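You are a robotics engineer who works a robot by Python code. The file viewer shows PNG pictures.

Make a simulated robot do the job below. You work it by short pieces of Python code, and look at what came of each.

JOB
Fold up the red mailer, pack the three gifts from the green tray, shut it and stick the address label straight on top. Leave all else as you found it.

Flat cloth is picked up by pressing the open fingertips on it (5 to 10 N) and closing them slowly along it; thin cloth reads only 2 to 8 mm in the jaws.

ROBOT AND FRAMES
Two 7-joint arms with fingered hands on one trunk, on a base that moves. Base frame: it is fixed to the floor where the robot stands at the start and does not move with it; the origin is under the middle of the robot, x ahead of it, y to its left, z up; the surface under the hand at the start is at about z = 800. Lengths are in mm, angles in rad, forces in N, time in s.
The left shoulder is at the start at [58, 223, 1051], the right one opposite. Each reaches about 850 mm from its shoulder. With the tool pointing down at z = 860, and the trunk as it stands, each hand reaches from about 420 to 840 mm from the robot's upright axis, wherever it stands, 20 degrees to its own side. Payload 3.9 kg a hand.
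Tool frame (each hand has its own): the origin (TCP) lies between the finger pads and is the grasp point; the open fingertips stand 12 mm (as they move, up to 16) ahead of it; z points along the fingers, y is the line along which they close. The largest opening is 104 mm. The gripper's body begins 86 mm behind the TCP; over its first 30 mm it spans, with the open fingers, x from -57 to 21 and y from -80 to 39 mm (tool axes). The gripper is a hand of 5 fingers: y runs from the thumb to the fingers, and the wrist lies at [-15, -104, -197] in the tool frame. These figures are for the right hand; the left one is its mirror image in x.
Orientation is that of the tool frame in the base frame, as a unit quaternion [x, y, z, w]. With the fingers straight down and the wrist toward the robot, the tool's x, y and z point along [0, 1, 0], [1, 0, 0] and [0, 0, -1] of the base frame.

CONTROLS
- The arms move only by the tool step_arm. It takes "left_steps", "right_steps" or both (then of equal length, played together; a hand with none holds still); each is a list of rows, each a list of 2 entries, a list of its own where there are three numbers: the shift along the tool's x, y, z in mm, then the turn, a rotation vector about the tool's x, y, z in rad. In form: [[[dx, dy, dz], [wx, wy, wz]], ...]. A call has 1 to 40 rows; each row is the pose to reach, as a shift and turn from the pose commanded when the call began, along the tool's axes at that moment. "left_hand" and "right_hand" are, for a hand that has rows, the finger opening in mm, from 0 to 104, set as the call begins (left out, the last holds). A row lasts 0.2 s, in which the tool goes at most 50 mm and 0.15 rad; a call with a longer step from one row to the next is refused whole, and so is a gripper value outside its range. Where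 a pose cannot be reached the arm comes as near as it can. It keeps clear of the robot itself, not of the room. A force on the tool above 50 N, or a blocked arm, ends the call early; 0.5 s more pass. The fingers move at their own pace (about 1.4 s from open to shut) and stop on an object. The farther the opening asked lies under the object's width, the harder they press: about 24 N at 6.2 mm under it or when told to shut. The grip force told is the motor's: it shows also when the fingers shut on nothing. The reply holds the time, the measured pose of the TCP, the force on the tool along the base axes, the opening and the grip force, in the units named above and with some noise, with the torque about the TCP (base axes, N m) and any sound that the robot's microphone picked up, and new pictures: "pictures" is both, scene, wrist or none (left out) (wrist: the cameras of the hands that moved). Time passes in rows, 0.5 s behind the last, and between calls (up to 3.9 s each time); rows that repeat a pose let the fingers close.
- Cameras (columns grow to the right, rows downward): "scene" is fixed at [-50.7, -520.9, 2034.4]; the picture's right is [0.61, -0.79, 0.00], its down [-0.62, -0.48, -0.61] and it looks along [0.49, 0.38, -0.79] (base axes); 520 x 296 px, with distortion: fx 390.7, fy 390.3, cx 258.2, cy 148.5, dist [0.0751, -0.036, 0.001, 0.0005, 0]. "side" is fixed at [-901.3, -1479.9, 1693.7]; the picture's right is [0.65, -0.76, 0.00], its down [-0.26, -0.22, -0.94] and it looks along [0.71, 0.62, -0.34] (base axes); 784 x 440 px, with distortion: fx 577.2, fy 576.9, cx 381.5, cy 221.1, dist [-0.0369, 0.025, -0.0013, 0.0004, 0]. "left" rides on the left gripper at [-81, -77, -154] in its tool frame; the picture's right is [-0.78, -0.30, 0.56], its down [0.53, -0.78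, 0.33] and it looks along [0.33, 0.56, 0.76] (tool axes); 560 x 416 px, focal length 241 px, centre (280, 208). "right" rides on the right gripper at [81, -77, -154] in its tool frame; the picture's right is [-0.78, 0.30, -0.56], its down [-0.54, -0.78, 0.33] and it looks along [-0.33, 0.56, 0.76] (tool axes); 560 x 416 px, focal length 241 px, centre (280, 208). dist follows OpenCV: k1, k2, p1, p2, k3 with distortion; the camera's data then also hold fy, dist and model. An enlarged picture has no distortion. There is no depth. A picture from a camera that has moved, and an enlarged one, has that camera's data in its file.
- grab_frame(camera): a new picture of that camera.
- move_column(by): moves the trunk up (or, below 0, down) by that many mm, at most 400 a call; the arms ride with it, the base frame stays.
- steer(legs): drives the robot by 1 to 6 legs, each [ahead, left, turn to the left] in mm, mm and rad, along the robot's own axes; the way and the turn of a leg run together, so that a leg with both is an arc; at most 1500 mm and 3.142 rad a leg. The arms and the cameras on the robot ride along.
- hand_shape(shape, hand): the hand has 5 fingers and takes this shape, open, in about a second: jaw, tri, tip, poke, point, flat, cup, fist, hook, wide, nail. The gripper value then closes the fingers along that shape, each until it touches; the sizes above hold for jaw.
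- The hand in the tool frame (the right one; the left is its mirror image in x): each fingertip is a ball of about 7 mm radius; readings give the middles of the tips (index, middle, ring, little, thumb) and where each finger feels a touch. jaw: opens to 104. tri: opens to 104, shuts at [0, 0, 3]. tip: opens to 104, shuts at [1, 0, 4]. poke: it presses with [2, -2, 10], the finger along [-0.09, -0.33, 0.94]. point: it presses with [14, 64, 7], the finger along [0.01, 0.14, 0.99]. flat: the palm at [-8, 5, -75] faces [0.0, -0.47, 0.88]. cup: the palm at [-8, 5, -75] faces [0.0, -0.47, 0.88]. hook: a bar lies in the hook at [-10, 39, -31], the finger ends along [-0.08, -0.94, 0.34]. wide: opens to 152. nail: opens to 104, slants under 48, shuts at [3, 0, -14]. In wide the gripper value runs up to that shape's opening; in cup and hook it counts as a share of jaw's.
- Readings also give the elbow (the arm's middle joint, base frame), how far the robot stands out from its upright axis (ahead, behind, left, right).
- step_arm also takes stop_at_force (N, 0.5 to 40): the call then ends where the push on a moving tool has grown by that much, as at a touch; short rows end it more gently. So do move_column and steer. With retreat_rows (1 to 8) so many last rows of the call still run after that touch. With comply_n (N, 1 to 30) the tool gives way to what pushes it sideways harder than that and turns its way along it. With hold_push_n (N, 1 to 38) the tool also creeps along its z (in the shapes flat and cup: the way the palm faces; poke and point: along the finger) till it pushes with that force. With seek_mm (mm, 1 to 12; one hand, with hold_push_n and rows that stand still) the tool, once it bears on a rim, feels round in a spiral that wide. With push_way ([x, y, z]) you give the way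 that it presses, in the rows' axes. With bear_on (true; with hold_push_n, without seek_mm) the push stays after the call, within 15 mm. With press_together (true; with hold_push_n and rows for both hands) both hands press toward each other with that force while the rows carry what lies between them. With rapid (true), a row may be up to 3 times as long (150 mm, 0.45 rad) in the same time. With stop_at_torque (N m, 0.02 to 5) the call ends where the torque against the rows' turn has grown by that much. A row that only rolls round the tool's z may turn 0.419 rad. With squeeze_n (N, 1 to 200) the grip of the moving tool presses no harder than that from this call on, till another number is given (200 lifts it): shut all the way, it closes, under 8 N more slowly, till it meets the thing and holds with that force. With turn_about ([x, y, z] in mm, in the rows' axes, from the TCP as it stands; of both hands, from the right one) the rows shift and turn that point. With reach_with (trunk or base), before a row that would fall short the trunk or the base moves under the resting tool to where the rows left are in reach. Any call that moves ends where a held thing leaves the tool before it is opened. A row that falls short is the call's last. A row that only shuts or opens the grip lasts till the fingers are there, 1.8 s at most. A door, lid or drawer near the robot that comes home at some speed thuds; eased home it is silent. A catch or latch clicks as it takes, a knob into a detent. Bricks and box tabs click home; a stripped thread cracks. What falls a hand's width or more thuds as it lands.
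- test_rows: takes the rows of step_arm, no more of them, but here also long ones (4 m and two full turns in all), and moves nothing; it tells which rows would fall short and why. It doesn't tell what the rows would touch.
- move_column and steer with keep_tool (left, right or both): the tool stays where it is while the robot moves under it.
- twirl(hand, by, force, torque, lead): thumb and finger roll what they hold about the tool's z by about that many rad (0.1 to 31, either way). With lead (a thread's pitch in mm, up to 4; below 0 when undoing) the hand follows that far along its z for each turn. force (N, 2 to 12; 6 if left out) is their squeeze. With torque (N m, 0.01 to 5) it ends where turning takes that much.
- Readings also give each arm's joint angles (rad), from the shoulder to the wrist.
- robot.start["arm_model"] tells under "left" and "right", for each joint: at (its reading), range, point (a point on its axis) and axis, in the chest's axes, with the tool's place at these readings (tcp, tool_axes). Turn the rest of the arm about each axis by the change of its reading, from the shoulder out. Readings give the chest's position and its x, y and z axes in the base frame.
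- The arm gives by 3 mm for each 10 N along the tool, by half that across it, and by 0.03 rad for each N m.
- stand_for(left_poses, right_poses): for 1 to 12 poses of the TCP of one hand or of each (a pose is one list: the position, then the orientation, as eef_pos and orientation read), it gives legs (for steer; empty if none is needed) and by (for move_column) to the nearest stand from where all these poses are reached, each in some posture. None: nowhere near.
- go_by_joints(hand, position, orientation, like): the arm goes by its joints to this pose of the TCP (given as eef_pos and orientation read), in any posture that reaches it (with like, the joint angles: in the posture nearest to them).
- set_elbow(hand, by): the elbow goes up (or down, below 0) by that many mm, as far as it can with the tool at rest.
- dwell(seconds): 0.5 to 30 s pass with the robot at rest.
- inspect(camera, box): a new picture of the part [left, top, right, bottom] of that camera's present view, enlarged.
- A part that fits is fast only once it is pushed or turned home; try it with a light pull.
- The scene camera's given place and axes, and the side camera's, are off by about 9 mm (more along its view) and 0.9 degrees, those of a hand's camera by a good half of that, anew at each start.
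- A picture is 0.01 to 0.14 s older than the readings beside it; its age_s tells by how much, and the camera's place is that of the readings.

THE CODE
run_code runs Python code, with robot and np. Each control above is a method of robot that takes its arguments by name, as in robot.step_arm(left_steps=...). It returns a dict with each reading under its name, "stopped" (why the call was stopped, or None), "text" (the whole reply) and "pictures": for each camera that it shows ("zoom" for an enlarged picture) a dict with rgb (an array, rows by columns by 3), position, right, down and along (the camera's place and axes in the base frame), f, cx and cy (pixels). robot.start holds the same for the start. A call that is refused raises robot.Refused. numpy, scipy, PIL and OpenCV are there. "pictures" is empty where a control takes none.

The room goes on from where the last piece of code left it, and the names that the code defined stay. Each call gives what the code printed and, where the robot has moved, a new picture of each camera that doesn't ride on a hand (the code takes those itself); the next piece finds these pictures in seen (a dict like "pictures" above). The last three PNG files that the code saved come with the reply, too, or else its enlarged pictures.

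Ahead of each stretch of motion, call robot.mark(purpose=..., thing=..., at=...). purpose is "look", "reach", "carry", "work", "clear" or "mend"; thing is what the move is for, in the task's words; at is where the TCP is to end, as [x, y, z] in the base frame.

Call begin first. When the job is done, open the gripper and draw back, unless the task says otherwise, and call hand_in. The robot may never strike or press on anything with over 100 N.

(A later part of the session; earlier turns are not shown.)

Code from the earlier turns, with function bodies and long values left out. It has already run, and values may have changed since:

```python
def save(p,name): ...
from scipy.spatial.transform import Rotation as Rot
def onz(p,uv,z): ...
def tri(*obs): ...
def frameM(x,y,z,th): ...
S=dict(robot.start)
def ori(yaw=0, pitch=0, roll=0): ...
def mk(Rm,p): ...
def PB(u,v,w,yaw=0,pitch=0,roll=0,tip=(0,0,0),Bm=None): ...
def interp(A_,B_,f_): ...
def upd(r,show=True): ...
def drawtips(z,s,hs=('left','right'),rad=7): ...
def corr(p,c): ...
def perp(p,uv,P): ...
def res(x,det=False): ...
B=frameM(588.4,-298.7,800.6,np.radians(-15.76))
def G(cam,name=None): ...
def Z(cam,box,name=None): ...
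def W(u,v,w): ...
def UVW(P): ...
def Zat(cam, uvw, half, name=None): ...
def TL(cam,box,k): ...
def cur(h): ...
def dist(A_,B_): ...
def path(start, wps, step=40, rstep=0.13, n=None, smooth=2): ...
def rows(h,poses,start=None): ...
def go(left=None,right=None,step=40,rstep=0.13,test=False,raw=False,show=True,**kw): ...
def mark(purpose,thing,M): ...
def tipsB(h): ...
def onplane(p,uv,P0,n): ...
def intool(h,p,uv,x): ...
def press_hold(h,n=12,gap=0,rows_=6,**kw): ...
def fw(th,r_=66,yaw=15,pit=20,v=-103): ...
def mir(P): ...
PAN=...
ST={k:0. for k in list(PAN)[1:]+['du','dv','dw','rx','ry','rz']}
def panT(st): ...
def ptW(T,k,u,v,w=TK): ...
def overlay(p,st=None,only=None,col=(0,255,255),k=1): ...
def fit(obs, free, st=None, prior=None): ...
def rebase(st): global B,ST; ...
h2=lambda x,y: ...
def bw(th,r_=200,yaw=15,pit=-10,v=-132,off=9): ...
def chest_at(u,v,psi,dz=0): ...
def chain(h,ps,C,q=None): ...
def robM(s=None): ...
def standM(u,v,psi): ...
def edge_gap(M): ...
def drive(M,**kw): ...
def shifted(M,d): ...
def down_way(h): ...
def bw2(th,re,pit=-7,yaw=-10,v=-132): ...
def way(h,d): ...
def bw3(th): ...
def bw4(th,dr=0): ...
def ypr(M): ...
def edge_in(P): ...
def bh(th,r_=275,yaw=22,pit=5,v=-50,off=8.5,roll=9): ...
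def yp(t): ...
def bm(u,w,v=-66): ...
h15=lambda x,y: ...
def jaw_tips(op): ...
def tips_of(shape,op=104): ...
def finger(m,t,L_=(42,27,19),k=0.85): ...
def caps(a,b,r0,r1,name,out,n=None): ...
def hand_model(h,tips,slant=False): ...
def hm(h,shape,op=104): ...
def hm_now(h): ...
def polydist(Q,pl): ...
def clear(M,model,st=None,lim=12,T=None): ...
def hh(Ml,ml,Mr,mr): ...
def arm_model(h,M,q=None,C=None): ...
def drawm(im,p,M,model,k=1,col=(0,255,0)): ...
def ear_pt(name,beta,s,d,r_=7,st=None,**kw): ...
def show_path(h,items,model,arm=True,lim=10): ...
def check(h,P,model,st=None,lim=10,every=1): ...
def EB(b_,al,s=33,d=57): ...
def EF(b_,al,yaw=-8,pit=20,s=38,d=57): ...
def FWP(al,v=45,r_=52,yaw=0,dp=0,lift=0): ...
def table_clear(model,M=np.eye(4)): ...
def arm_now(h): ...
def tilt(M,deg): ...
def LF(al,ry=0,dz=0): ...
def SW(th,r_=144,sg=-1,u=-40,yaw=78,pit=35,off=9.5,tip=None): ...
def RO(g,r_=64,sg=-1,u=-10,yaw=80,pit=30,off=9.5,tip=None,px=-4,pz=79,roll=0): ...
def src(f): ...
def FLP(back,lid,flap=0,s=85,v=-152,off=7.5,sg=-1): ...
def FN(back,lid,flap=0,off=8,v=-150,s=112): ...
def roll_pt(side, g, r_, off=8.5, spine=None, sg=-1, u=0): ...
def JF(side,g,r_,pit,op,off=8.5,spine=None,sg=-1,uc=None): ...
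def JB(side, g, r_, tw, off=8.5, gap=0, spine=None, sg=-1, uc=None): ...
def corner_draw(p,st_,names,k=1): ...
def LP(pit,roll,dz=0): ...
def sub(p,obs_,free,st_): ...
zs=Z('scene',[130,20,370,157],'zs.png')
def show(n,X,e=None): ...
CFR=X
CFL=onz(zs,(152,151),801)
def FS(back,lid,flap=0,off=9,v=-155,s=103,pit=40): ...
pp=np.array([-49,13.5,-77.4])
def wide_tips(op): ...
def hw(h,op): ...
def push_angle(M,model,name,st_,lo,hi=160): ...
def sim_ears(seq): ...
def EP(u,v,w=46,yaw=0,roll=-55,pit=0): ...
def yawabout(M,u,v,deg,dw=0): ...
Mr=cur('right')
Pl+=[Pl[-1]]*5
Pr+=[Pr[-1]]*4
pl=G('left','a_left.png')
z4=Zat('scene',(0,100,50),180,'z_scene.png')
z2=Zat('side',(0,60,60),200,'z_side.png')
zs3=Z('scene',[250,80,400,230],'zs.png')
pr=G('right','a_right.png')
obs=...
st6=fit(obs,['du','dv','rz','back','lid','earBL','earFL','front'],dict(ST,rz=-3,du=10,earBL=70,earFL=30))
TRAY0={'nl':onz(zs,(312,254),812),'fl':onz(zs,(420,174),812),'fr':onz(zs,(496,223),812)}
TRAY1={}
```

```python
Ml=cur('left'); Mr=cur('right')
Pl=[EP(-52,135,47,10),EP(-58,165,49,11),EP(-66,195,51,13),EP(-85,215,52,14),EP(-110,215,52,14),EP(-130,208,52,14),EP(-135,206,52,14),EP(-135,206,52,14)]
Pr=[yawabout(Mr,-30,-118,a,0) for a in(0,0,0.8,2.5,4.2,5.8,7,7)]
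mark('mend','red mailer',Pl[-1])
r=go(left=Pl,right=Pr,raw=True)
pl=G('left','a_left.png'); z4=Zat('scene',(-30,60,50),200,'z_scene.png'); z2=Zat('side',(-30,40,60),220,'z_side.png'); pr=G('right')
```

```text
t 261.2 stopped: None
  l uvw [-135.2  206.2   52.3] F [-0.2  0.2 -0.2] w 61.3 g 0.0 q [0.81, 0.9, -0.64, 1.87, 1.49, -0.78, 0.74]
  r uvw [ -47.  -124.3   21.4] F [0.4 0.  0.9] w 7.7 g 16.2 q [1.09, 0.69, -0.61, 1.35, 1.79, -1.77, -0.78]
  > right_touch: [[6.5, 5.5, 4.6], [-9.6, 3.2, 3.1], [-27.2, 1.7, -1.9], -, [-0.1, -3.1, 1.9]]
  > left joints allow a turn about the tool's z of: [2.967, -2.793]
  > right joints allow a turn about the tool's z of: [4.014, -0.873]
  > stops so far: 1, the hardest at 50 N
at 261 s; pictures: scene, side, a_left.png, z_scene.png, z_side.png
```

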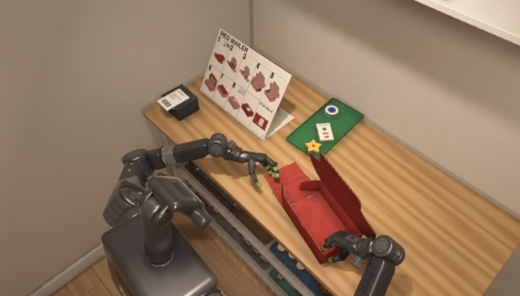

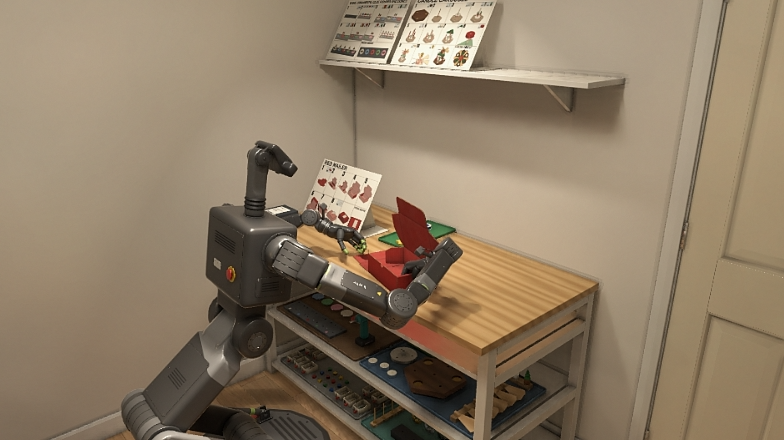

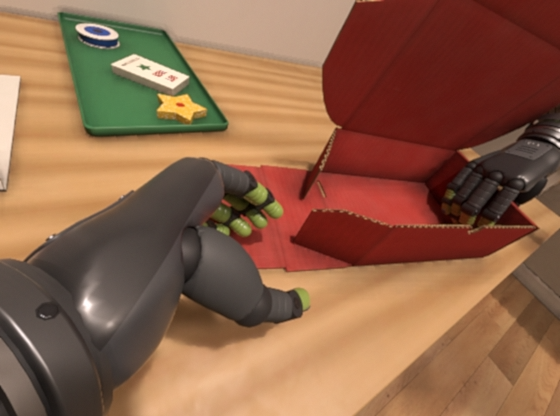

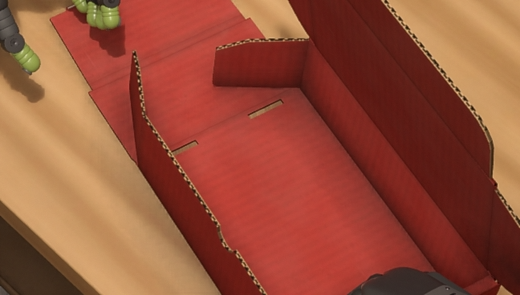

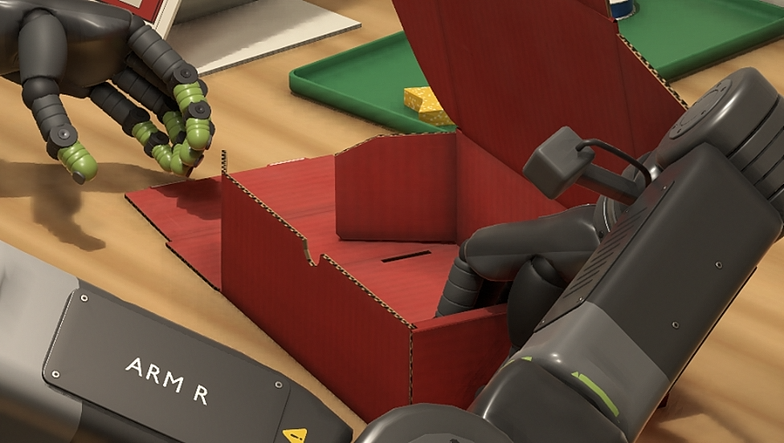

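```python
GP2=pl; GZ2=Z('left',[50,10,240,151]); save(GZ2,'gz2.png')
obs=[(z2,(412,330),'sideR',(-77.8,-196.4,0)),(z2,(223,173),'front',(-151.5,117.5,1.5)),(z2,(455,132),'back',(151.5,117.5,3)),(z2,(124,194),'rollL',(-70.8,275.3,3)),(z2,(336,154),'earBL',(133.7,189.9,3)),(z2,(224,151),'earFL',(-133.7,189.9,1.5)),(z2,(618,35),'flapR',(294,-110,3)),(z2,(166,243),'sideL',(-77.8,196.4,3)),
(z4,(307,39),'back',(151.5,117.5,3)),(z4,(144,115),'front',(-151.5,117.5,1.5)),(z4,(216,47),'earBL',(133.7,189.9,1.5)),(z4,(300,87),'base',(74.8,117.5,3)),(z4,(198,142),'base',(-25,114.3,3)),(z4,(250,19),'sideL',(77.8,196.4,3)),(z4,(50,18),'rollL',(-70.8,275.3,3)),(z4,(134,52),'earFL',(-133.7,189.9,1.5)),(z4,(89,94),'sideL',(-77.8,196.4,3)),
(pl,(538,227),'sideR',(-77.8,-196.4,0)),(pl,(284,271),'sideL',(-77.8,196.4,3)),(pl,(312,210),'earFL',(-133.7,189.9,1.5)),(pl,(261,165),'sideL',(77.8,196.4,3))]
st6=fit(obs,['du','dv','rz','back','lid','earBL','earFL','front'],dict(ST,rz=12,du=-25))
rebase(st6); print(tipsB('left').round(0),UVW(cur('left')[:3,3]),ypr(cur('left')),tipsB('right').round(0),ypr(cur('right')))
print({k:UVW(v).round(0).tolist() for k,v in TRAY1.items()},'card',UVW(CFR).round(0),UVW(CFL).round(0)); print(edge_in(W(-78,-122,0)),edge_in(W(-78,122,0)))
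```

```text
{'du': -20.0, 'dv': -0.2, 'rz': 8.6, 'back': 91.0, 'lid': 9.7, 'earBL': 58.3, 'earFL': 24.5, 'front': 90.6} res [-0.2  0.2  0.3 -0.5 -0.3 -1.8  0.2 -0.5 -1.1  0.4 -0.5  1.4 -0.1 -0.3
 -0.  -0.8  1.1 -0.2  0.2  0.8 -0.2 -0.3 -0.9  1.5 -1.2  0.1 -0.3 -1.5
 -0.5  0.2 -0.6 -1.6 -0.5 -1.8 -0.4  0.4  3.9 -1.8  1.1 -1.3  0.6 -1.8]
B [ 583.9 -282.6  800.6] -23.32
[[ -45.  218.   55.]
 [ -47.  228.   43.]
 [ -47.  241.   29.]
 [ -46.  258.   24.]
 [-121.  215.   50.]] [-83.01054584 221.33141273  52.3       ] [  5.1   0.3 -55. ] [[ -54. -109.   21.]
 [ -37. -108.   16.]
 [ -21. -107.   13.]
 [  -4.  -87.   19.]
 [ -46. -128.   19.]] [97.3  5.6 21.8]
{'nl': [94.0, 388.0, 11.0], 'fl': [403.0, 496.0, 11.0], 'fr': [457.0, 339.0, 11.0], 'nr': [153.0, 232.0, 11.0]} card [ 12. 430.   2.] [-99. 837.   0.]
33.297269176415135 97.1065844661158
at 261 s; pictures: gz2.png
```

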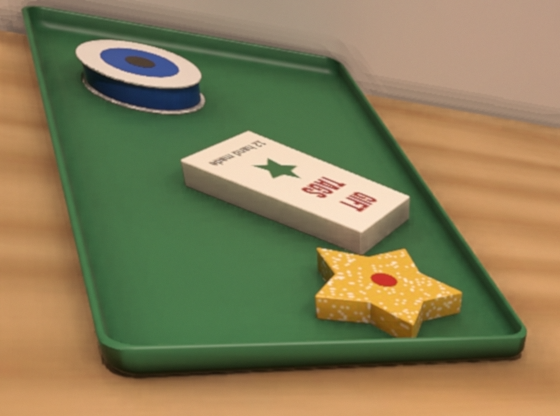

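```python
ST.update(front=90.5,back=90.5,lid=11)
seq=[(EP(-62,200,48,3),42),(EP(-48,184),42),(EP(-34,176),42),(EP(-18,167),42),(EP(-7,155),42),(EP(-3,138),42),(EP(-3,120),42),(EP(-4,104),42),(EP(-5,92),42),(EP(-6,84),42),(EP(-7,78),42),(EP(-7,80),56),(EP(-7,80),66)]
sim_ears(seq)
```

```text
[-62. 200.  48.] 42 F (24, 'index3', 10, 88, 50) B (58, 'index2', 52, 127, 58) {} ik 0 [ 1.8 -0.8] 74
[-48. 184.  46.] 42 F (24, 'thumb3', 18, 58, 43) B (58, 'index2', 29, 106, 56) {} ik 0 [ 1.7 -0.9] 64
[-34. 176.  46.] 42 F (24, 'thumb3', 2, 57, 43) B (58, 'index3', 15, 91, 54) {} ik 0 [ 1.7 -0.9] 59
[-18. 167.  46.] 42 F (41, 'thumb3', 0, 55, 43) B (60, 'index3', 0, 79, 48) {} ik 0 [ 1.6 -0.9] 55
[ -7. 155.  46.] 42 F (59, 'thumb3', 1, 52, 43) B (68, 'index3', 0, 62, 48) {} ik 0 [ 1.6 -0.9] 52
[ -3. 138.  46.] 42 F (79, 'thumb3', 1, 47, 43) B (84, 'index3', 1, 52, 48) {} ik 0 [ 1.6 -0.8] 49
[ -3. 120.  46.] 42 F (102, 'thumb3', 1, 43, 43) B (104, 'index3', 1, 50, 48) {} ik 0 [ 1.6 -0.8] 47
[ -4. 104.  46.] 42 F (122, 'thumb3', 1, 45, 43) B (120, 'index2', 0, 37, 55) {} ik 0 [ 1.6 -0.8] 45
[-5. 92. 46.] 42 F (134, 'thumb3', 0, 49, 43) B (133, 'index2', 0, 43, 55) {} ik 0 [ 1.6 -0.8] 44
[-6. 84. 46.] 42 F (141, 'thumb3', 1, 53, 43) B (139, 'index2', 0, 49, 55) {} ik 0 [ 1.6 -0.8] 43
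[-7. 78. 46.] 42 F (146, 'thumb3', 1, 57, 43) B (142, 'index2', 0, 53, 56) {} ik 0 [ 1.6 -0.8] 43
[-7. 80. 46.] 56 F (151, 'thumb3', 1, 50, 43) B (146, 'index2', 1, 47, 56) {} ik 0 [ 1.6 -0.8] 43
[-7. 80. 46.] 66 F (156, 'thumb3', 1, 47, 43) B (148, 'index2', 0, 44, 57) {} ik 0 [ 1.6 -0.8] 43
at 261 s; pictures: none, as the robot has not moved
```

```python
Mr=cur('right'); pm=UVW(Mr[:3,:3]@pp+Mr[:3,3]); y_=ypr(Mr); print(pm)
Rp=PB(pm[0],pm[1],pm[2]-13,y_[0],y_[1],y_[2]+3,tip=pp)
w=[EP(-64,203,48,3),EP(-48,187),EP(-32,179),EP(-14,171),EP(-4,158),EP(-3,138),EP(-3,120),EP(-4,102)]
Pl=path(cur('left'),w,step=15)
Pr=[interp(Mr,Rp,min(1,(i+1)/3)) for i in range(len(Pl))]
mark('work','left ears of the red mailer',Pl[-1])
r=go(left=Pl,right=Pr,raw=True,left_hand=42)
print(S['left_fingertips'])
pl=G('left','a_left.png'); z4=Zat('scene',(0,100,50),130,'z_scene.png')
```

```text
[  27.83496365 -103.38715381   75.997801  ]
t 264.0 stopped: None
  l uvw [ -5.7 101.6  44.8] F [ 0.   2.2 -0.8] w 41.7 g 0.1 q [1.02, 0.5, -0.81, 1.6, 1.3, -0.84, 0.78]
  r uvw [ -45.9 -118.3   20.9] F [-0.5  0.3 14.9] w 7.7 g 16.4 q [1.1, 0.68, -0.62, 1.32, 1.8, -1.78, -0.78]
  > left_touch: [[-9.5, 29.1, 11.4], -, -, -, [-3.9, -31.2, 12.1]]
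  > right_touch: [[7.0, 5.6, 4.0], [-10.3, 4.0, 2.7], [-29.4, 3.1, 3.4], -, [-0.3, -5.9, 1.8]]
  > left joints allow a turn about the tool's z of: [1.745, -2.443]
  > right joints allow a turn about the tool's z of: [3.84, -0.698]
  > stops so far: 1, the hardest at 50 N
[[-5.9, 27.9, 3.6], [11.0, 28.4, 3.4], [28.5, 29.3, -0.2], [42.3, 31.3, -11.5], [0.4, -29.2, 3.5]]
at 264 s; pictures: scene, side, a_left.png, z_scene.png
```

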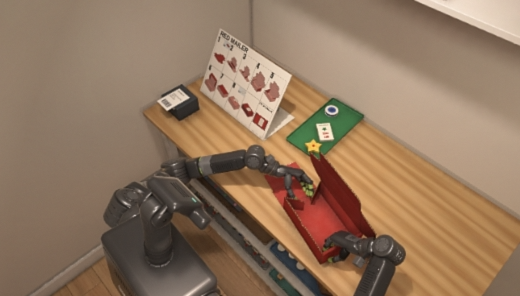

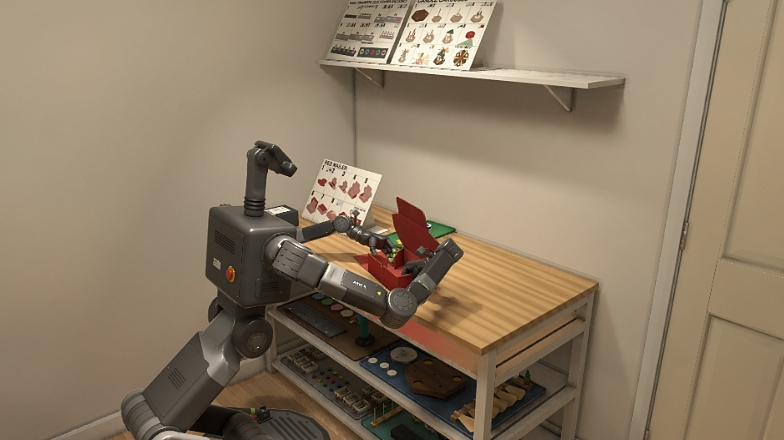

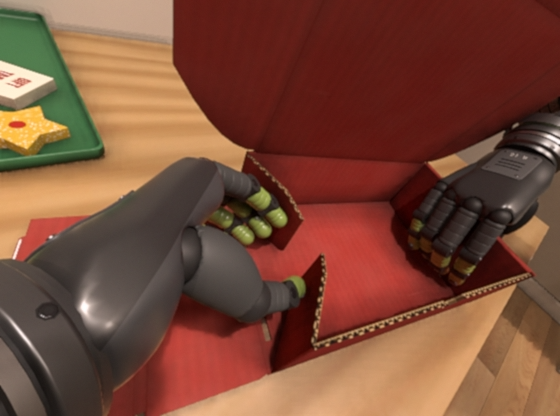

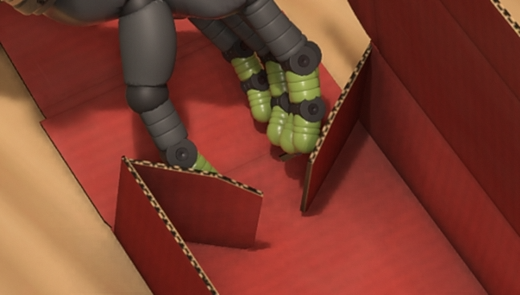

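```python
obs=[(z4,(123,158),'front',(-151.5,117.5,1.5)),(z4,(262,194),'earFL',(-133.7,189.9,1.5)),(z4,(253,248),'earFL',(-80,188,1.5)),(z4,(371,41),'back',(151.5,117.5,1.5)),(z4,(302,212),'earBL',(80,188,1.5)),(z4,(40,122),'sideL',(-77.8,196.4,3)),(z4,(360,120),'base',(74.8,117.5,3)),
(pl,(314,345),'front',(-151.5,117.5,1.5)),(pl,(323,255),'earFL',(-133.7,189.9,1.5)),(pl,(302,217),'earBL',(133.7,189.9,1.5)),(pl,(249,151),'back',(151.5,117.5,1.5)),(pl,(534,275),'sideR',(-77.8,-196.4,0)),(pl,(31,219),'rollL',(70.8,275.3,3))]
st6=fit(obs,['du','dv','rz','back','front','earBL','earFL'],dict(ST,earBL=120,earFL=122)); rebase(st6)
print(UVW(cur('left')[:3,3]),ypr(cur('left')))
sim_ears([(cur('left'),42),(EP(-6,84),42),(EP(-6,78),42),(EP(-6,74),42)])
```

```text
{'du': -1.0, 'dv': 0.3, 'rz': -0.2, 'back': 90.7, 'front': 90.6, 'earBL': 121.8, 'earFL': 126.6} res [-0.6 -0.3 -0.4  0.4 -2.8 -0.3  0.  -0.  -0.8  0.2 -0.7 -0.6 -3.3 -1.4
  1.3 -0.9  1.2 -3.4  1.8  0.8 -0.3 -1.3 -0.2 -1.4  1.5 -2.5]
B [ 583.1 -281.9  800.6] -23.51
[ -5.07046395 101.33841905  44.8       ] [  0.2  -0.1 -55.1]
[ -5. 101.  45.] 42 F (127, 'thumb3', 1, 45, 42) B (123, 'index2', 0, 39, 54) {'sideL': (9, 'little3')} ik 0 [ 1.6 -0.8] 44
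[-6. 84. 46.] 42 F (142, 'thumb3', 1, 53, 43) B (140, 'index2', 1, 48, 56) {} ik 0 [ 1.6 -0.8] 43
[-6. 78. 46.] 42 F (146, 'thumb3', 1, 57, 43) B (144, 'index2', 1, 52, 56) {} ik 0 [ 1.6 -0.8] 42
[-6. 74. 46.] 42 F (148, 'thumb3', 1, 60, 43) B (146, 'index2', 0, 55, 56) {} ik 0 [ 1.6 -0.8] 42
at 264 s; pictures: none, as the robot has not moved
```

```python
M=EP(-5.5,75)
mark('work','left ears of the red mailer',M)
r=go(left=path(cur('left'),[M],n=5)+[M]*10,raw=True,stop_at_force=6)
pl=G('left','a_left.png'); z4=Zat('scene',(0,100,50),130,'z_scene.png')
```

```text
t 267.7 stopped: None
  l uvw [-3.5 76.4 46.7] F [ 0.4  0.5 -0.1] w 43.1 g 0.1 q [1.04, 0.46, -0.85, 1.61, 1.23, -0.82, 0.86]
  r uvw [ -44.5 -118.9   19.9] F [ 0.  -0.1 15.1] w 7.8 g 16.3 q [1.1, 0.67, -0.62, 1.32, 1.79, -1.78, -0.78]
  > left_touch: [[-10.0, 34.6, 6.0], -, -, -, [-3.1, -37.2, 5.2]]
  > right_touch: [[6.6, 6.4, 2.6], [-10.2, 3.2, 3.3], [-30.0, 5.2, 4.8], -, [0.9, -5.7, 2.1]]
  > left joints allow a turn about the tool's z of: [1.745, -2.443]
  > stops so far: 1, the hardest at 50 N
at 268 s; pictures: scene, side, a_left.png, z_scene.png
```

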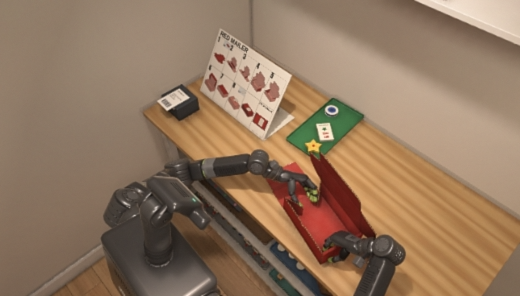

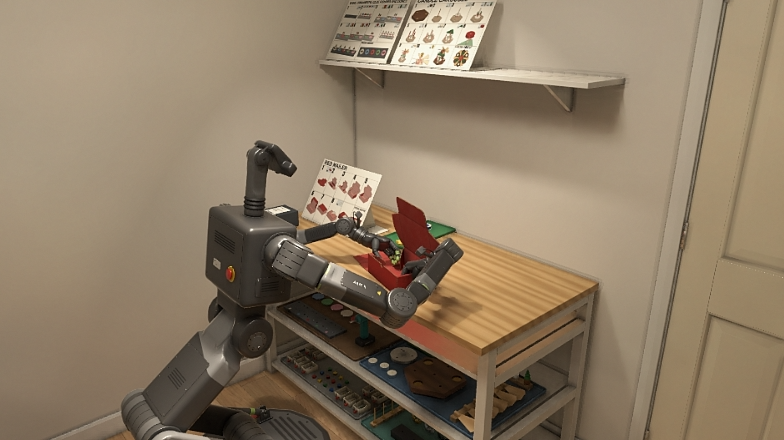

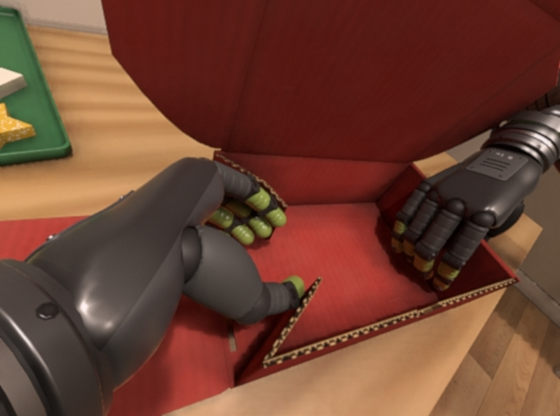

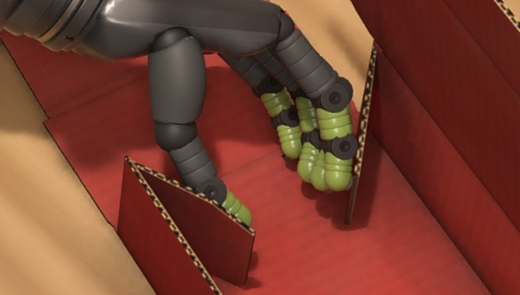

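```python
t64=tips_of('jaw',64).copy().astype(float); t64L=t64*[-1,1,1]; m64=hm('left','jaw',64)
def tiltR(deg):
    # the box tipped about its right bottom edge, as a world transform
    c=W(0,-122,0); Rm=Rot.from_rotvec(B[:3,0]*np.radians(deg)).as_matrix(); return mk(Rm,c-Rm@c)
def st_tilt(deg,**k):
    a=np.radians(deg); return dict(ST,rx=deg,dv=122*np.cos(a)-122,dw=122*np.sin(a),**k)
def SC(side,g,k,el,r_=57,off=8.5,u=-32,tl=0,spine=None):
    # index tip on the outer face; k: 0 = fingers' row across, 1 = row along the wall; el: the tool's lean from upright
    sp=(min(90,0.7*g) if spine is None else spine); s_=st_tilt(tl,sideL=side,spineL=sp,rollL=g-sp,earFL=90,earBL=90)
    p=ptW(panT(s_),'rollL',u,202.6+r_,1.5-off)
    Rm=B[:3,:3]@ori(0,0,-el)@Rot.from_euler('z',90*k,degrees=True).as_matrix()
    return mk(Rm,p-Rm@t64L[0]),s_
print(ypr(SC(90,90,1,36)[0]))
items=[]
for a in[(0,0,0,60,62,22,-32,10),(12,0,0,62,62,18,-32,0),(25,6,0,62,60,13,-32,0),(45,12,0,60,58,9),(62,14,0.2,55),(78,16,0.45,50),(90,22,0.7,45),(90,50,0.92,42),(90,75,1,39),(90,98,1,35)]:
    M,s_=SC(*a); items.append((str(a[:4])+str(UVW(M[:3,3]).round(0)),M,s_))
q=np.array(S['left_joint angles'])
for lab,M,s_ in items:
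    am,q,e=arm_model('left',M,q); print(lab,clear(M,m64,s_,lim=10),'ik',round(e),q.round(1),table_clear(am))
```

```text
[-90.  36.  -0.]
(0, 0, 0, 60)[-71. 268.  43.] {'rollL': (7, 'index2'), 'table': (8, 'little3')} ik 0 [ 0.8  0.8 -0.6  1.6  1.8 -0.9  0.3] (64, 'forearm')
(12, 0, 0, 62)[-71. 271.  10.] {'rollL': (4, 'index2'), 'table': (-27, 'little3')} ik 0 [ 0.7  0.8 -0.5  1.5  1.9 -0.9  0.2] (35, 'forearm')
(25, 6, 0, 62)[-71. 259.  53.] {'rollL': (4, 'index2')} ik 0 [ 0.8  0.8 -0.6  1.6  1.9 -0.9  0.3] (65, 'forearm')
(45, 12, 0, 60)[-71. 223. 100.] {'rollL': (1, 'index3')} ik 0 [ 0.9  0.9 -0.6  1.7  1.7 -0.9  0.6] (100, 'forearm')
(62, 14, 0.2, 55)[-67. 193. 115.] {'rollL': (0, 'index3')} ik 0 [ 0.9  0.8 -0.6  1.7  1.8 -0.9  0.3] (88, 'forearm')
(78, 16, 0.45, 50)[-58. 163. 119.] {'rollL': (0, 'index3')} ik 0 [ 1.   0.6 -0.6  1.6  1.9 -1.  -0.2] (65, 'forearm')
(90, 22, 0.7, 45)[-44. 134. 115.] {'rollL': (0, 'index3')} ik 0 [ 1.1  0.4 -0.6  1.4  2.  -1.2 -0.7] (49, 'forearm')
(90, 50, 0.92, 42)[-31. 110. 102.] {'sideL': (8, 'thumb3'), 'spineL': (9, 'thumb3'), 'rollL': (0, 'middle3')} ik 0 [ 1.2  0.3 -0.6  1.1  2.  -1.4 -1.1] (48, 'forearm')
(90, 75, 1, 39)[-26.  95.  82.] {'earFL': (-2, 'thumb3'), 'sideL': (-5, 'thumb3'), 'spineL': (9, 'thumb3'), 'rollL': (0, 'middle3')} ik 0 [ 1.2  0.2 -0.6  1.   2.  -1.5 -1.2] (50, 'forearm')
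(90, 98, 1, 35)[-26.  91.  61.] {'earFL': (-4, 'thumb3'), 'sideL': (-7, 'thumb3'), 'rollL': (0, 'middle3')} ik 0 [ 1.2  0.2 -0.7  1.   1.9 -1.5 -1.3] (49, 'forearm')
at 268 s; pictures: none, as the robot has not moved
```

```python
Mr=cur('right'); Ml=cur('left')
Mi,_=SC(0,0,0,58,63,22,-32,10); Mo=shifted(Mi,(0,40,0)); print(UVW(Mo[:3,3]),clear(Mo,m64,st_tilt(10,earFL=85,earBL=85),lim=30))
Pl=[Ml]*4+path(Ml,[EP(-5,130,47),EP(-12,190,50),EP(-45,265,50,0,-57),Mo],step=38)
n=len(Pl); Pl+=[Mo]*4
Mr1=shifted(Mr,(0,0,3))
Pr=[Mr]*(n-3)+[interp(Mr,Mr1,0.5),Mr1]+[tiltR(a)@Mr1 for a in(2,5,8,10,10.5)]
print(len(Pl),len(Pr),[round(UVW(M[:3,3])[1]) for M in Pl])
go(left=Pl,right=Pr,raw=True,test=True)
print(table_clear(hm_now('right'),Pr[-1]),table_clear(arm_model('right',Pr[-1])[0]))
```

```text
[-71.         309.32110493  43.82275904] {'table': (10, 'little3')}
16 16 [76, 76, 76, 76, 97, 131, 166, 199, 230, 262, 292, 309, 309, 309, 309, 309]
test: every row is in reach
left fingertips at the last pose, as now bent (base frame): [[664.0, 13.0, 848.0], [667.0, 21.0, 834.0], [673.0, 32.0, 822.0], [682.0, 47.0, 816.0], [614.0, 40.0, 844.0]]
right fingertips at the last pose, as now bent (base frame): [[487.0, -364.0, 817.0], [503.0, -368.0, 811.0], [518.0, -374.0, 808.0], [541.0, -363.0, 817.0], [487.0, -384.0, 811.0]]
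(10, 'ring3') (79, 'forearm')
at 268 s; pictures: scene, side
```

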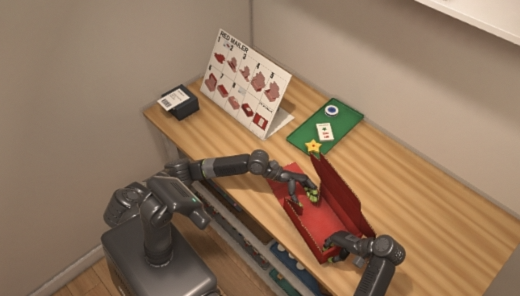

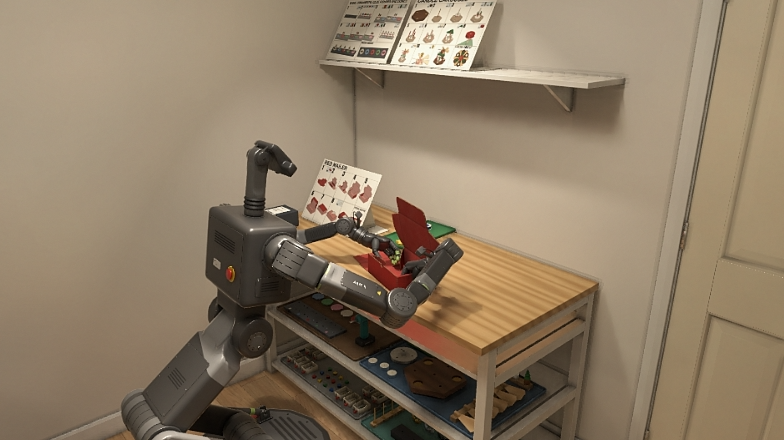

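```python
mark('reach','left side wall of the red mailer',Mo)
r=go(left=Pl,right=Pr,raw=True,left_hand=52)
pl=G('left','a_left.png'); z4=Zat('scene',(0,140,50),170,'z_scene.png'); z2=Zat('side',(0,120,60),220,'z_side.png')
```

```text
t 271.7 stopped: None
  l uvw [-71.6 310.4  43.7] F [1.1 0.8 0.2] w 51.1 g 0.2 q [0.83, 0.87, -0.51, 1.52, 1.87, -1.01, 0.24]
  r uvw [ -45.  -122.5   20.5] F [ 0.6  0.9 11. ] w 7.7 g 16.0 q [1.02, 0.69, -0.53, 1.29, 1.9, -1.75, -0.9]
  > right_touch: [[4.9, 5.2, 4.5], [-9.3, 4.7, 3.6], [-31.4, 5.6, 6.5], -, [0.1, -4.2, 2.4]]
  > left joints allow a turn about the tool's z of: [1.571, -2.443]
  > right joints allow a turn about the tool's z of: [4.189, -0.698]
  > stops so far: 1, the hardest at 50 N
at 272 s; pictures: scene, side, a_left.png, z_scene.png, z_side.png
```

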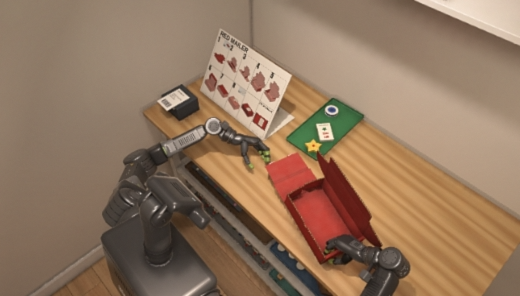

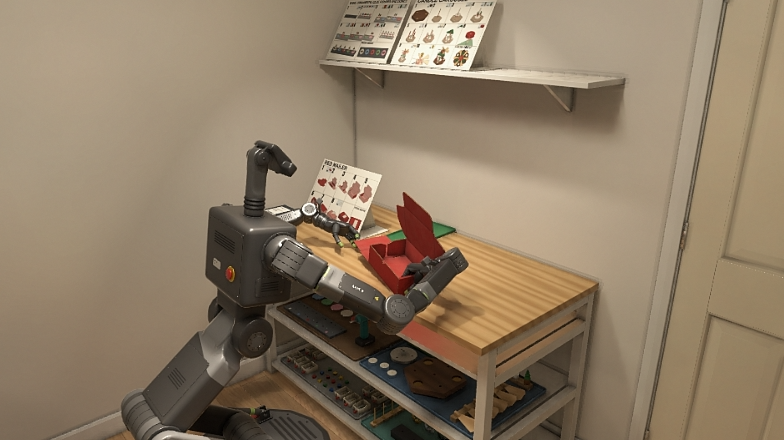

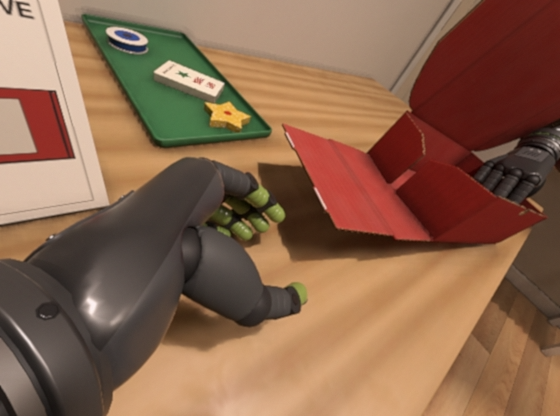

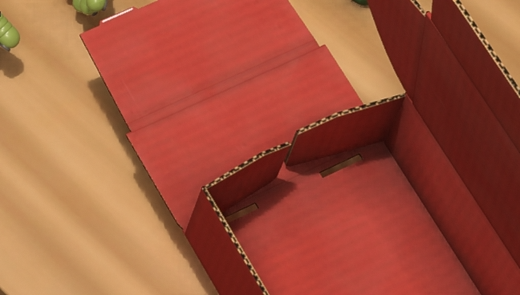

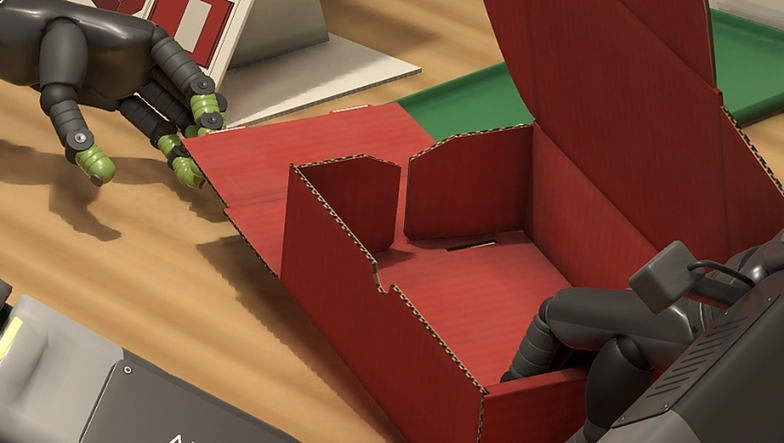

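```python
GP3=pl; GZ3=Z('left',[80,10,280,159]); save(GZ3,'gz3.png')
obs=[(z2,(482,392),'sideR',(-77.8,-196.4,0)),(z2,(291,167),'front',(-151.5,117.5,1.5)),(z2,(534,124),'back',(151.5,117.5,3)),(z2,(181,140),'rollL',(-70.8,275.3,3)),(z2,(410,158),'earBL',(133.7,189.9,3)),(z2,(401,166),'earFL',(-133.7,189.9,3)),(z2,(396,103),'rollL',(70.8,275.3,3)),(z2,(224,210),'sideL',(-77.8,196.4,3)),
(z4,(405,95),'back',(151.5,117.5,3)),(z4,(205,188),'front',(-151.5,117.5,1.5)),(z4,(298,133),'earBL',(133.7,189.9,1.5)),(z4,(385,143),'base',(74.8,117.5,3)),(z4,(326,45),'sideL',(77.8,196.4,3)),(z4,(81,36),'rollL',(-70.8,275.3,3)),(z4,(289,144),'earFL',(-133.7,189.9,1.5)),(z4,(127,134),'sideL',(-77.8,196.4,3)),
(pl,(546,217),'sideR',(-77.8,-196.4,0)),(pl,(337,229),'rollL',(-70.8,275.3,1.5)),(pl,(283,124),'rollL',(70.8,275.3,3)),(pl,(430,240),'sideL',(-77.8,120.5,1.5))]
st7=fit(obs,['du','dv','dw','rx','ry','rz','back','front','earBL','earFL','sideL'],st_tilt(10,earFL=86,earBL=86))
T=panT(st7); print([UVW(ptW(T,'rollL',u,275.3,0)).round(0) for u in(-70,-32,70)],UVW(ptW(T,'base',0,-122,0)).round(1))
```

```text
{'du': 1.4, 'dv': -1.7, 'dw': 19.8, 'rx': 9.5, 'ry': 0.0, 'rz': -0.1, 'back': 90.3, 'front': 90.4, 'earBL': 79.4, 'earFL': 83.0, 'sideL': 0.3} res [ 0.9  1.8  0.4 -0.4 -0.2 -0.5  0.5  1.2  0.6  1.6  0.1  0.8  0.9  1.
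  0.1  0.3  0.4 -0.8 -1.2 -0.  -0.3 -1.  -2.  -0.8 -0.7  0.  -0.5 -0.7
  0.2 -0.7 -0.2  0.4  0.9 -0.5 -0.1 -1.1  0.8 -1.   0.9  0.1]
[array([-68., 270.,  66.]), array([-30., 270.,  66.]), array([ 72., 270.,  66.])] [   1.3 -122.    -0.4]
at 272 s; pictures: gz3.png
```

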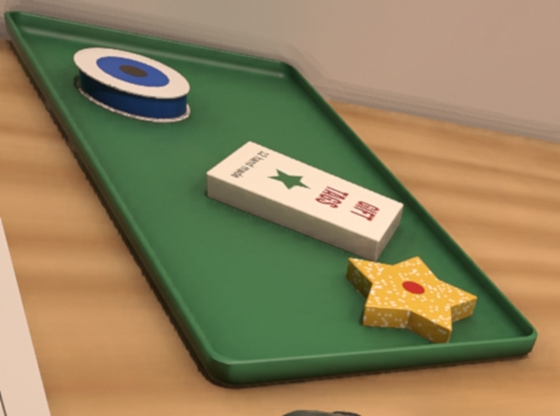

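```python
B=B@frameM(1.3,0,0,0); ST.update(earFL=83,earBL=79,back=90.3,front=90.4)
Mr=cur('right'); Ml=cur('left')
Mi,_=SC(0,0,0,59,59,20,-32,9.5)
seq=[(interp(Ml,Mi,0.3),0),(interp(Ml,Mi,0.75),0),(Mi,0),(SC(6,1,0,60,58,14,-32,7.5)[0],-2),(SC(15,4,0,61,58,13,-32,4.5)[0],-5),(SC(24,7,0,61,58,12,-32,1.5)[0],-8),(SC(32,9,0,61,58,11,-32,0)[0],-10),(SC(39,11,0,60,58,10)[0],-10.5),(SC(46,12,0,59,58,9)[0],-10.5),(SC(50,12,0.03,58,58,9)[0],-10.5)]
Pl=[m for m,_ in seq]; Pr=[shifted(tiltR(a)@Mr,(0,0,3*a/10.5)) for _,a in seq]
print([UVW(M[:3,3]).round(0).tolist() for M in Pl],min(table_clear(m64,M)[0] for M in Pl))
mark('work','left side wall of the red mailer',Pl[-1])
r=go(left=Pl,right=Pr,raw=True,left_hand=64)
pl=G('left','a_left.png'); z4=Zat('scene',(0,140,50),170,'z_scene.png'); z2=Zat('side',(0,120,60),220,'z_side.png')
```

```text
[[-72.0, 297.0, 43.0], [-71.0, 277.0, 42.0], [-71.0, 265.0, 42.0], [-71.0, 264.0, 50.0], [-71.0, 261.0, 56.0], [-71.0, 255.0, 61.0], [-71.0, 247.0, 72.0], [-71.0, 235.0, 88.0], [-71.0, 221.0, 102.0], [-71.0, 215.0, 107.0]] 7
t 274.8 stopped: None
  l uvw [-69.6 213.8 107.7] F [ 0.3  1.6 -0.1] w 62.6 g 0.2 q [0.95, 0.82, -0.62, 1.76, 1.68, -0.91, 0.59]
  r uvw [ -44.8 -118.4   20.5] F [ 0.1 -1.6 16.3] w 7.9 g 16.0 q [1.09, 0.67, -0.61, 1.31, 1.79, -1.78, -0.79]
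  > left_touch: [[-10.0, 42.0, 12.2], -, -, -, -]
  > right_touch: [[5.1, 5.7, 4.4], [-9.4, 3.7, 3.0], [-30.5, 6.0, 7.4], -, [0.7, -4.0, 2.0]]
  > left joints allow a turn about the tool's z of: [2.094, -2.793]
  > right joints allow a turn about the tool's z of: [3.84, -0.698]
  > stops so far: 1, the hardest at 50 N
at 275 s; pictures: scene, side, a_left.png, z_scene.png, z_side.png
```

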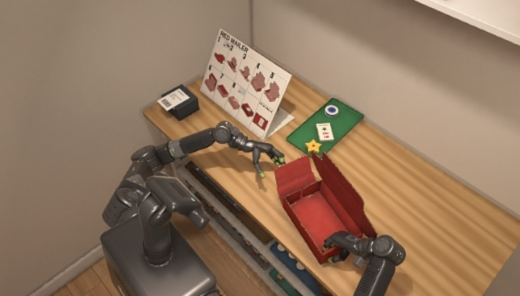

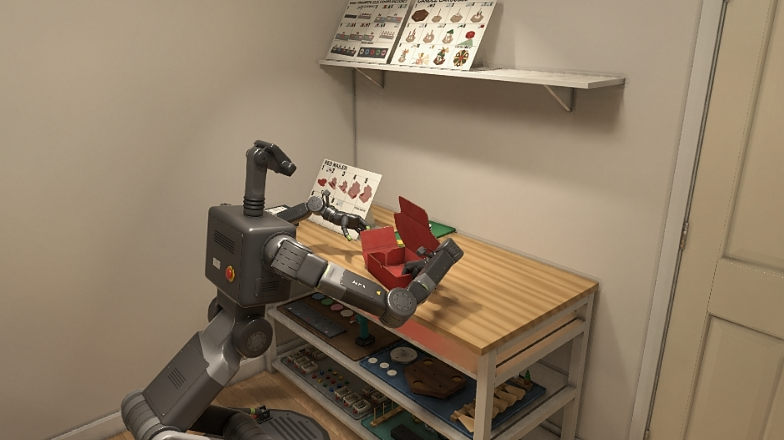

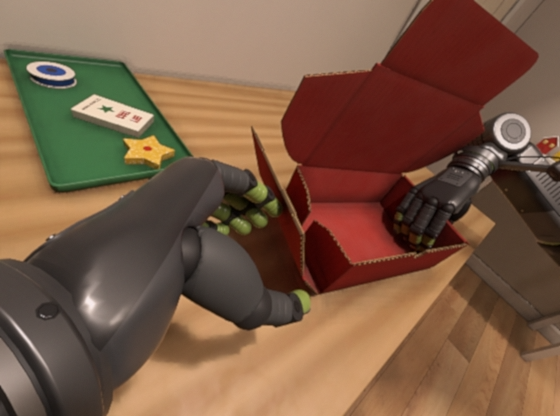

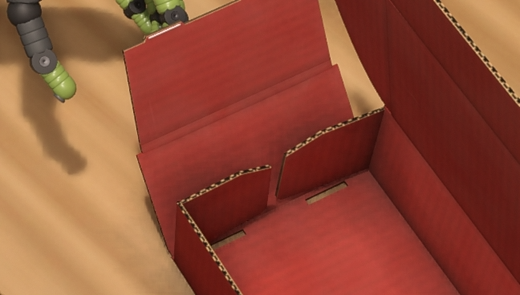

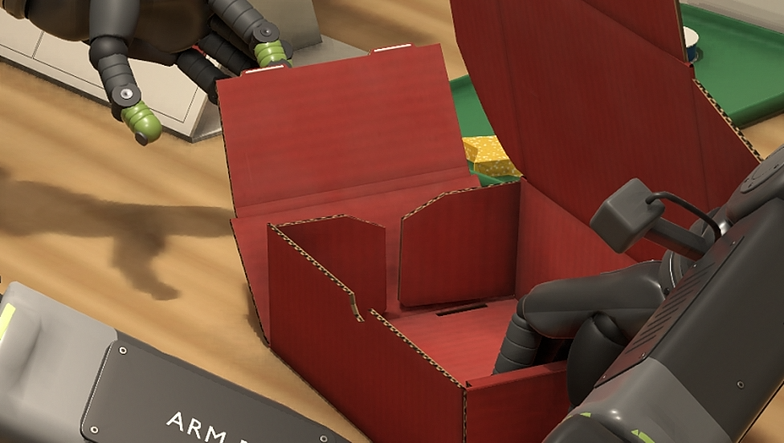

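```python
obs=[(z2,(465,391),'sideR',(-77.8,-196.4,0)),(z2,(269,225),'front',(-151.5,117.5,1.5)),(z2,(520,180),'back',(151.5,117.5,3)),(z2,(217,81),'rollL',(-70.8,275.3,3)),(z2,(402,218),'earBL',(133.7,189.9,3)),(z2,(385,228),'earFL',(-133.7,189.9,3)),(z2,(440,44),'rollL',(70.8,275.3,3)),(z2,(231,221),'sideL',(-77.8,196.4,3)),(z2,(270,345),'front',(-76.3,117.5,0)),(z2,(461,309),'base',(40.5,114.3,3)),
(z4,(383,109),'back',(151.5,117.5,3)),(z4,(180,204),'front',(-151.5,117.5,1.5)),(z4,(284,155),'earBL',(133.7,189.9,1.5)),(z4,(369,169),'base',(74.8,117.5,3)),(z4,(338,65),'sideL',(77.8,196.4,3)),(z4,(124,51),'rollL',(-70.8,275.3,3)),(z4,(271,166),'earFL',(-133.7,189.9,1.5)),(z4,(137,156),'sideL',(-77.8,196.4,3)),
(pl,(468,245),'sideR',(-77.8,-196.4,0)),(pl,(303,234),'rollL',(-70.8,275.3,1.5)),(pl,(252,126),'rollL',(70.8,275.3,1.5)),(pl,(319,292),'front',(-76.3,117.5,0))]
st7=fit(obs,['du','dv','rz','back','front','earBL','earFL','sideL','spineL'],dict(ST,sideL=45,spineL=12,rollL=10))
print(S['left_touch'],tipsB('left').round(0))
```

```text
{'du': -0.8, 'dv': 0.0, 'rz': -0.4, 'back': 87.5, 'front': 89.0, 'earBL': 84.5, 'earFL': 86.7, 'sideL': 48.8, 'spineL': 5.6} res [-1.3 -1.4 -0.  -0.4 -0.2 -0.7 -0.2  0.9  0.1  1.3  0.4  0.3  0.3  1.
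  0.3 -0.2 -0.   2.3  0.6  1.4  0.6 -1.1 -1.  -1.5 -0.1 -0.6 -1.6  0.5
  0.1  0.3  0.  -0.  -0.4 -0.1  0.4 -0.3  0.8 -2.8 -0.8 -1.4  0.5 -0.1
  1.7  1. ]
[[-10.0, 42.0, 12.2], None, None, None, None] [[ -30.  206.  114.]
 [ -30.  216.   98.]
 [ -29.  227.   85.]
 [ -26.  245.   80.]
 [-110.  212.  105.]]
at 275 s; pictures: none, as the robot has not moved
```

```python
za=Z('left',[230,50,400,200],'za.png'); z5=Zat('side',(60,150,150),170,'z_side2.png'); z6=Zat('scene',(60,150,130),60,'z_scene2.png')
```

```text
at 275 s; pictures: za.png, z_side2.png, z_scene2.png
```

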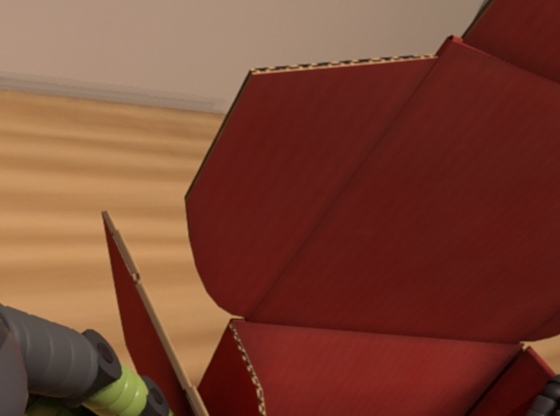

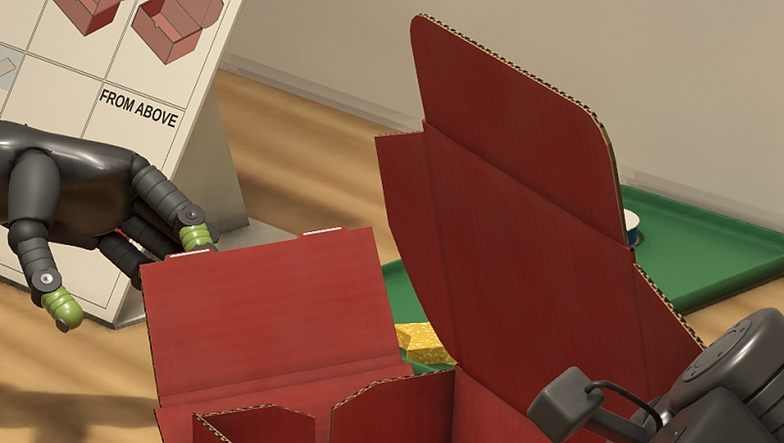

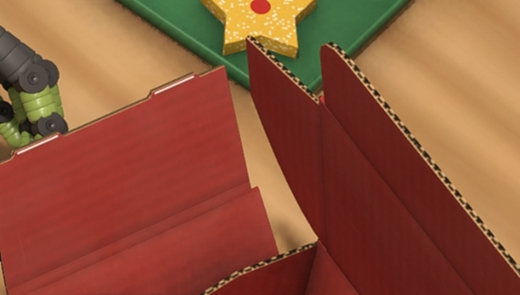

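```python
rebase(st7)
for n,ob in[('roll corner',[(za,(107,211)),(z5,(371,227)),(z6,(224,68))]),('flap top corner',[(za,(251,74)),(z5,(375,138)),(z6,(247,39))]),('flap low corner',[(za,(188,198)),(z5,(388,223)),(z6,(251,92))]),('wall top',[(za,(234,320)),(z5,(455,369)),(z6,(318,243))]),('lid top',[(za,(449,38)),(z5,(423,121)),(z6,(322,96))])]:
    X,e=tri(*ob); print(n,UVW(X).round(1),e)
print(clear(cur('right'),hm_now('right'),dict(ST,lid=11),lim=30))
```

```text
B [ 583.5 -282.1  800.6] -23.92
roll corner [ 70.5 205.  129.5] [0.6, 1.0, 1.0]
flap top corner [ 58.4 175.7 193.5] [0.6, 0.5, 0.9]
flap low corner [ 67.  176.3 142.6] [0.4, 0.3, 0.3]
wall top [ 78.9 117.3  75.4] [0.3, 0.3, 0.1]
lid top [ 54.4 110.3 224. ] [0.2, 0.3, 0.4]
{'base': (2, 'ring3'), 'front': (19, 'index3'), 'lid': (30, 'palm'), 'earFR': (0, 'index3'), 'earBR': (-2, 'palm'), 'sideR': (-5, 'palm'), 'spineR': (-9, 'palm'), 'rollR': (-8, 'palm'), 'flapR': (-3, 'wrist'), 'table': (5, 'ring3')}
at 275 s; pictures: none, as the robot has not moved
```

```python
ST.update(lid=12,flapL=0)
mn=hm_now('right'); Mr=cur('right'); T=panT(ST)
def parts(M,model,k,T):
    P=model[0]@M[:3,:3].T+M[:3,3]; Q=(P-T[k][:3,3])@T[k][:3,:3]; d=np.hypot(polydist(Q[:,:2],PAN[k][3]),np.maximum(np.abs(Q[:,2]-1.5)-1.5,0))-model[1]; o={}
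    for i in np.argsort(d):
        o.setdefault(model[2][i],(round(float(d[i])),UVW(P[i]).round(0).tolist()))
    return {a:b for a,b in o.items() if b[0]<30}
for du in(0,15,25): print(du,parts(shifted(Mr,(du,0,0)),mn,'flapR',T),parts(shifted(Mr,(du,0,0)),mn,'lid',T))
za=Z('left',[400,60,560,200],'za.png'); z6=Zat('scene',(50,-170,140),60,'z_scene2.png')
```

```text
0 {'flange': (-3, [42.0, -198.0, 152.0]), 'wrist': (-3, [60.0, -229.0, 185.0]), 'palm': (14, [38.0, -161.0, 112.0])} {}
15 {'flange': (-14, [50.0, -188.0, 141.0]), 'wrist': (-1, [75.0, -229.0, 185.0]), 'palm': (0, [53.0, -161.0, 112.0]), 'little1': (27, [43.0, -94.0, 78.0])} {'palm': (15, [47.0, -119.0, 88.0]), 'little1': (24, [43.0, -94.0, 78.0])}
25 {'flange': (-20, [60.0, -188.0, 141.0]), 'palm': (-10, [63.0, -161.0, 112.0]), 'wrist': (2, [85.0, -229.0, 185.0]), 'little1': (18, [53.0, -94.0, 78.0]), 'bracket': (26, [35.0, -195.0, 155.0])} {'palm': (6, [57.0, -119.0, 88.0]), 'little1': (14, [53.0, -94.0, 78.0])}
at 275 s; pictures: za.png, z_scene2.png
```

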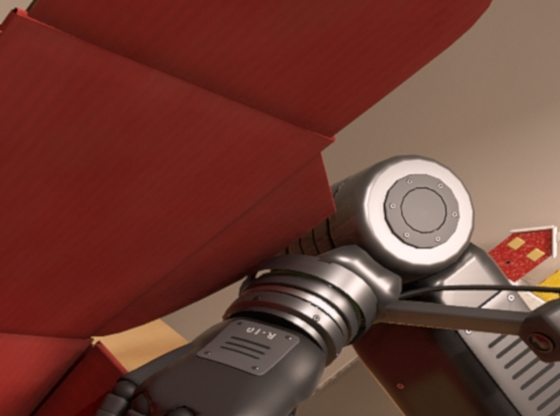

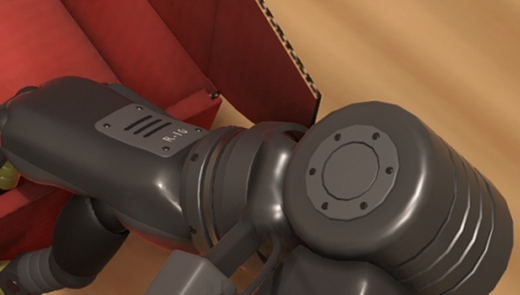

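```python
y_=ypr(Mr); pm=UVW(Mr[:3,:3]@pp+Mr[:3,3]); print(pm,y_)
pc=np.linalg.inv(Mr)@np.r_[W(pm[0],-115,79),1]; pc=pc[:3]; print(pc)
M=PB(pm[0]+1,-115,79+1,y_[0],y_[1]-1,y_[2]+9,tip=pc)
print(parts(M,mn,'flapR',T),clear(M,mn,ST))
mark('work','lid of the red mailer',M)
r=go(right=[interp(Mr,M,t) for t in(0.1,0.4,0.7,1,1)],raw=True,right_hand=20,squeeze_n=200)
za=Z('left',[230,50,400,200],'za.png'); z5=Zat('side',(60,150,150),170,'z_side2.png'); z6=Zat('scene',(60,150,130),60,'z_scene2.png')
```

```text
[  30.98390088 -102.31164941   73.56105802] [98.6  6.1 23. ]
[-45.13487269   1.47637358 -82.97400476]
{'flange': (-13, [55.0, -195.0, 154.0]), 'wrist': (-4, [79.0, -224.0, 184.0]), 'palm': (8, [44.0, -160.0, 113.0])} {'base': (12, 'ring3'), 'earFR': (-3, 'index3'), 'earBR': (-2, 'palm'), 'sideR': (-4, 'palm'), 'spineR': (-8, 'palm'), 'rollR': (-7, 'palm'), 'flapR': (-13, 'flange')}
t 276.4 stopped: None
  l uvw [-70.4 212.9 107.9] F [-0.9  0.5 -0.9] w 62.2 g 0.1 q [0.95, 0.82, -0.62, 1.76, 1.68, -0.92, 0.6]
  r uvw [ -50.4 -120.    32.2] F [-0.   5.  13.3] w 21.8 g 0.1 q [1.18, 0.65, -0.72, 1.21, 1.89, -1.86, -0.73]
  > left_touch: [[-9.7, 41.4, 12.4], -, -, -, -]
  > right joints allow a turn about the tool's z of: [3.491, -0.524]
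  > the right wrist leant on something, up to 10 N
  > stops so far: 1, the hardest at 50 N
at 276 s; pictures: scene, side, za.png, z_side2.png, z_scene2.png
```

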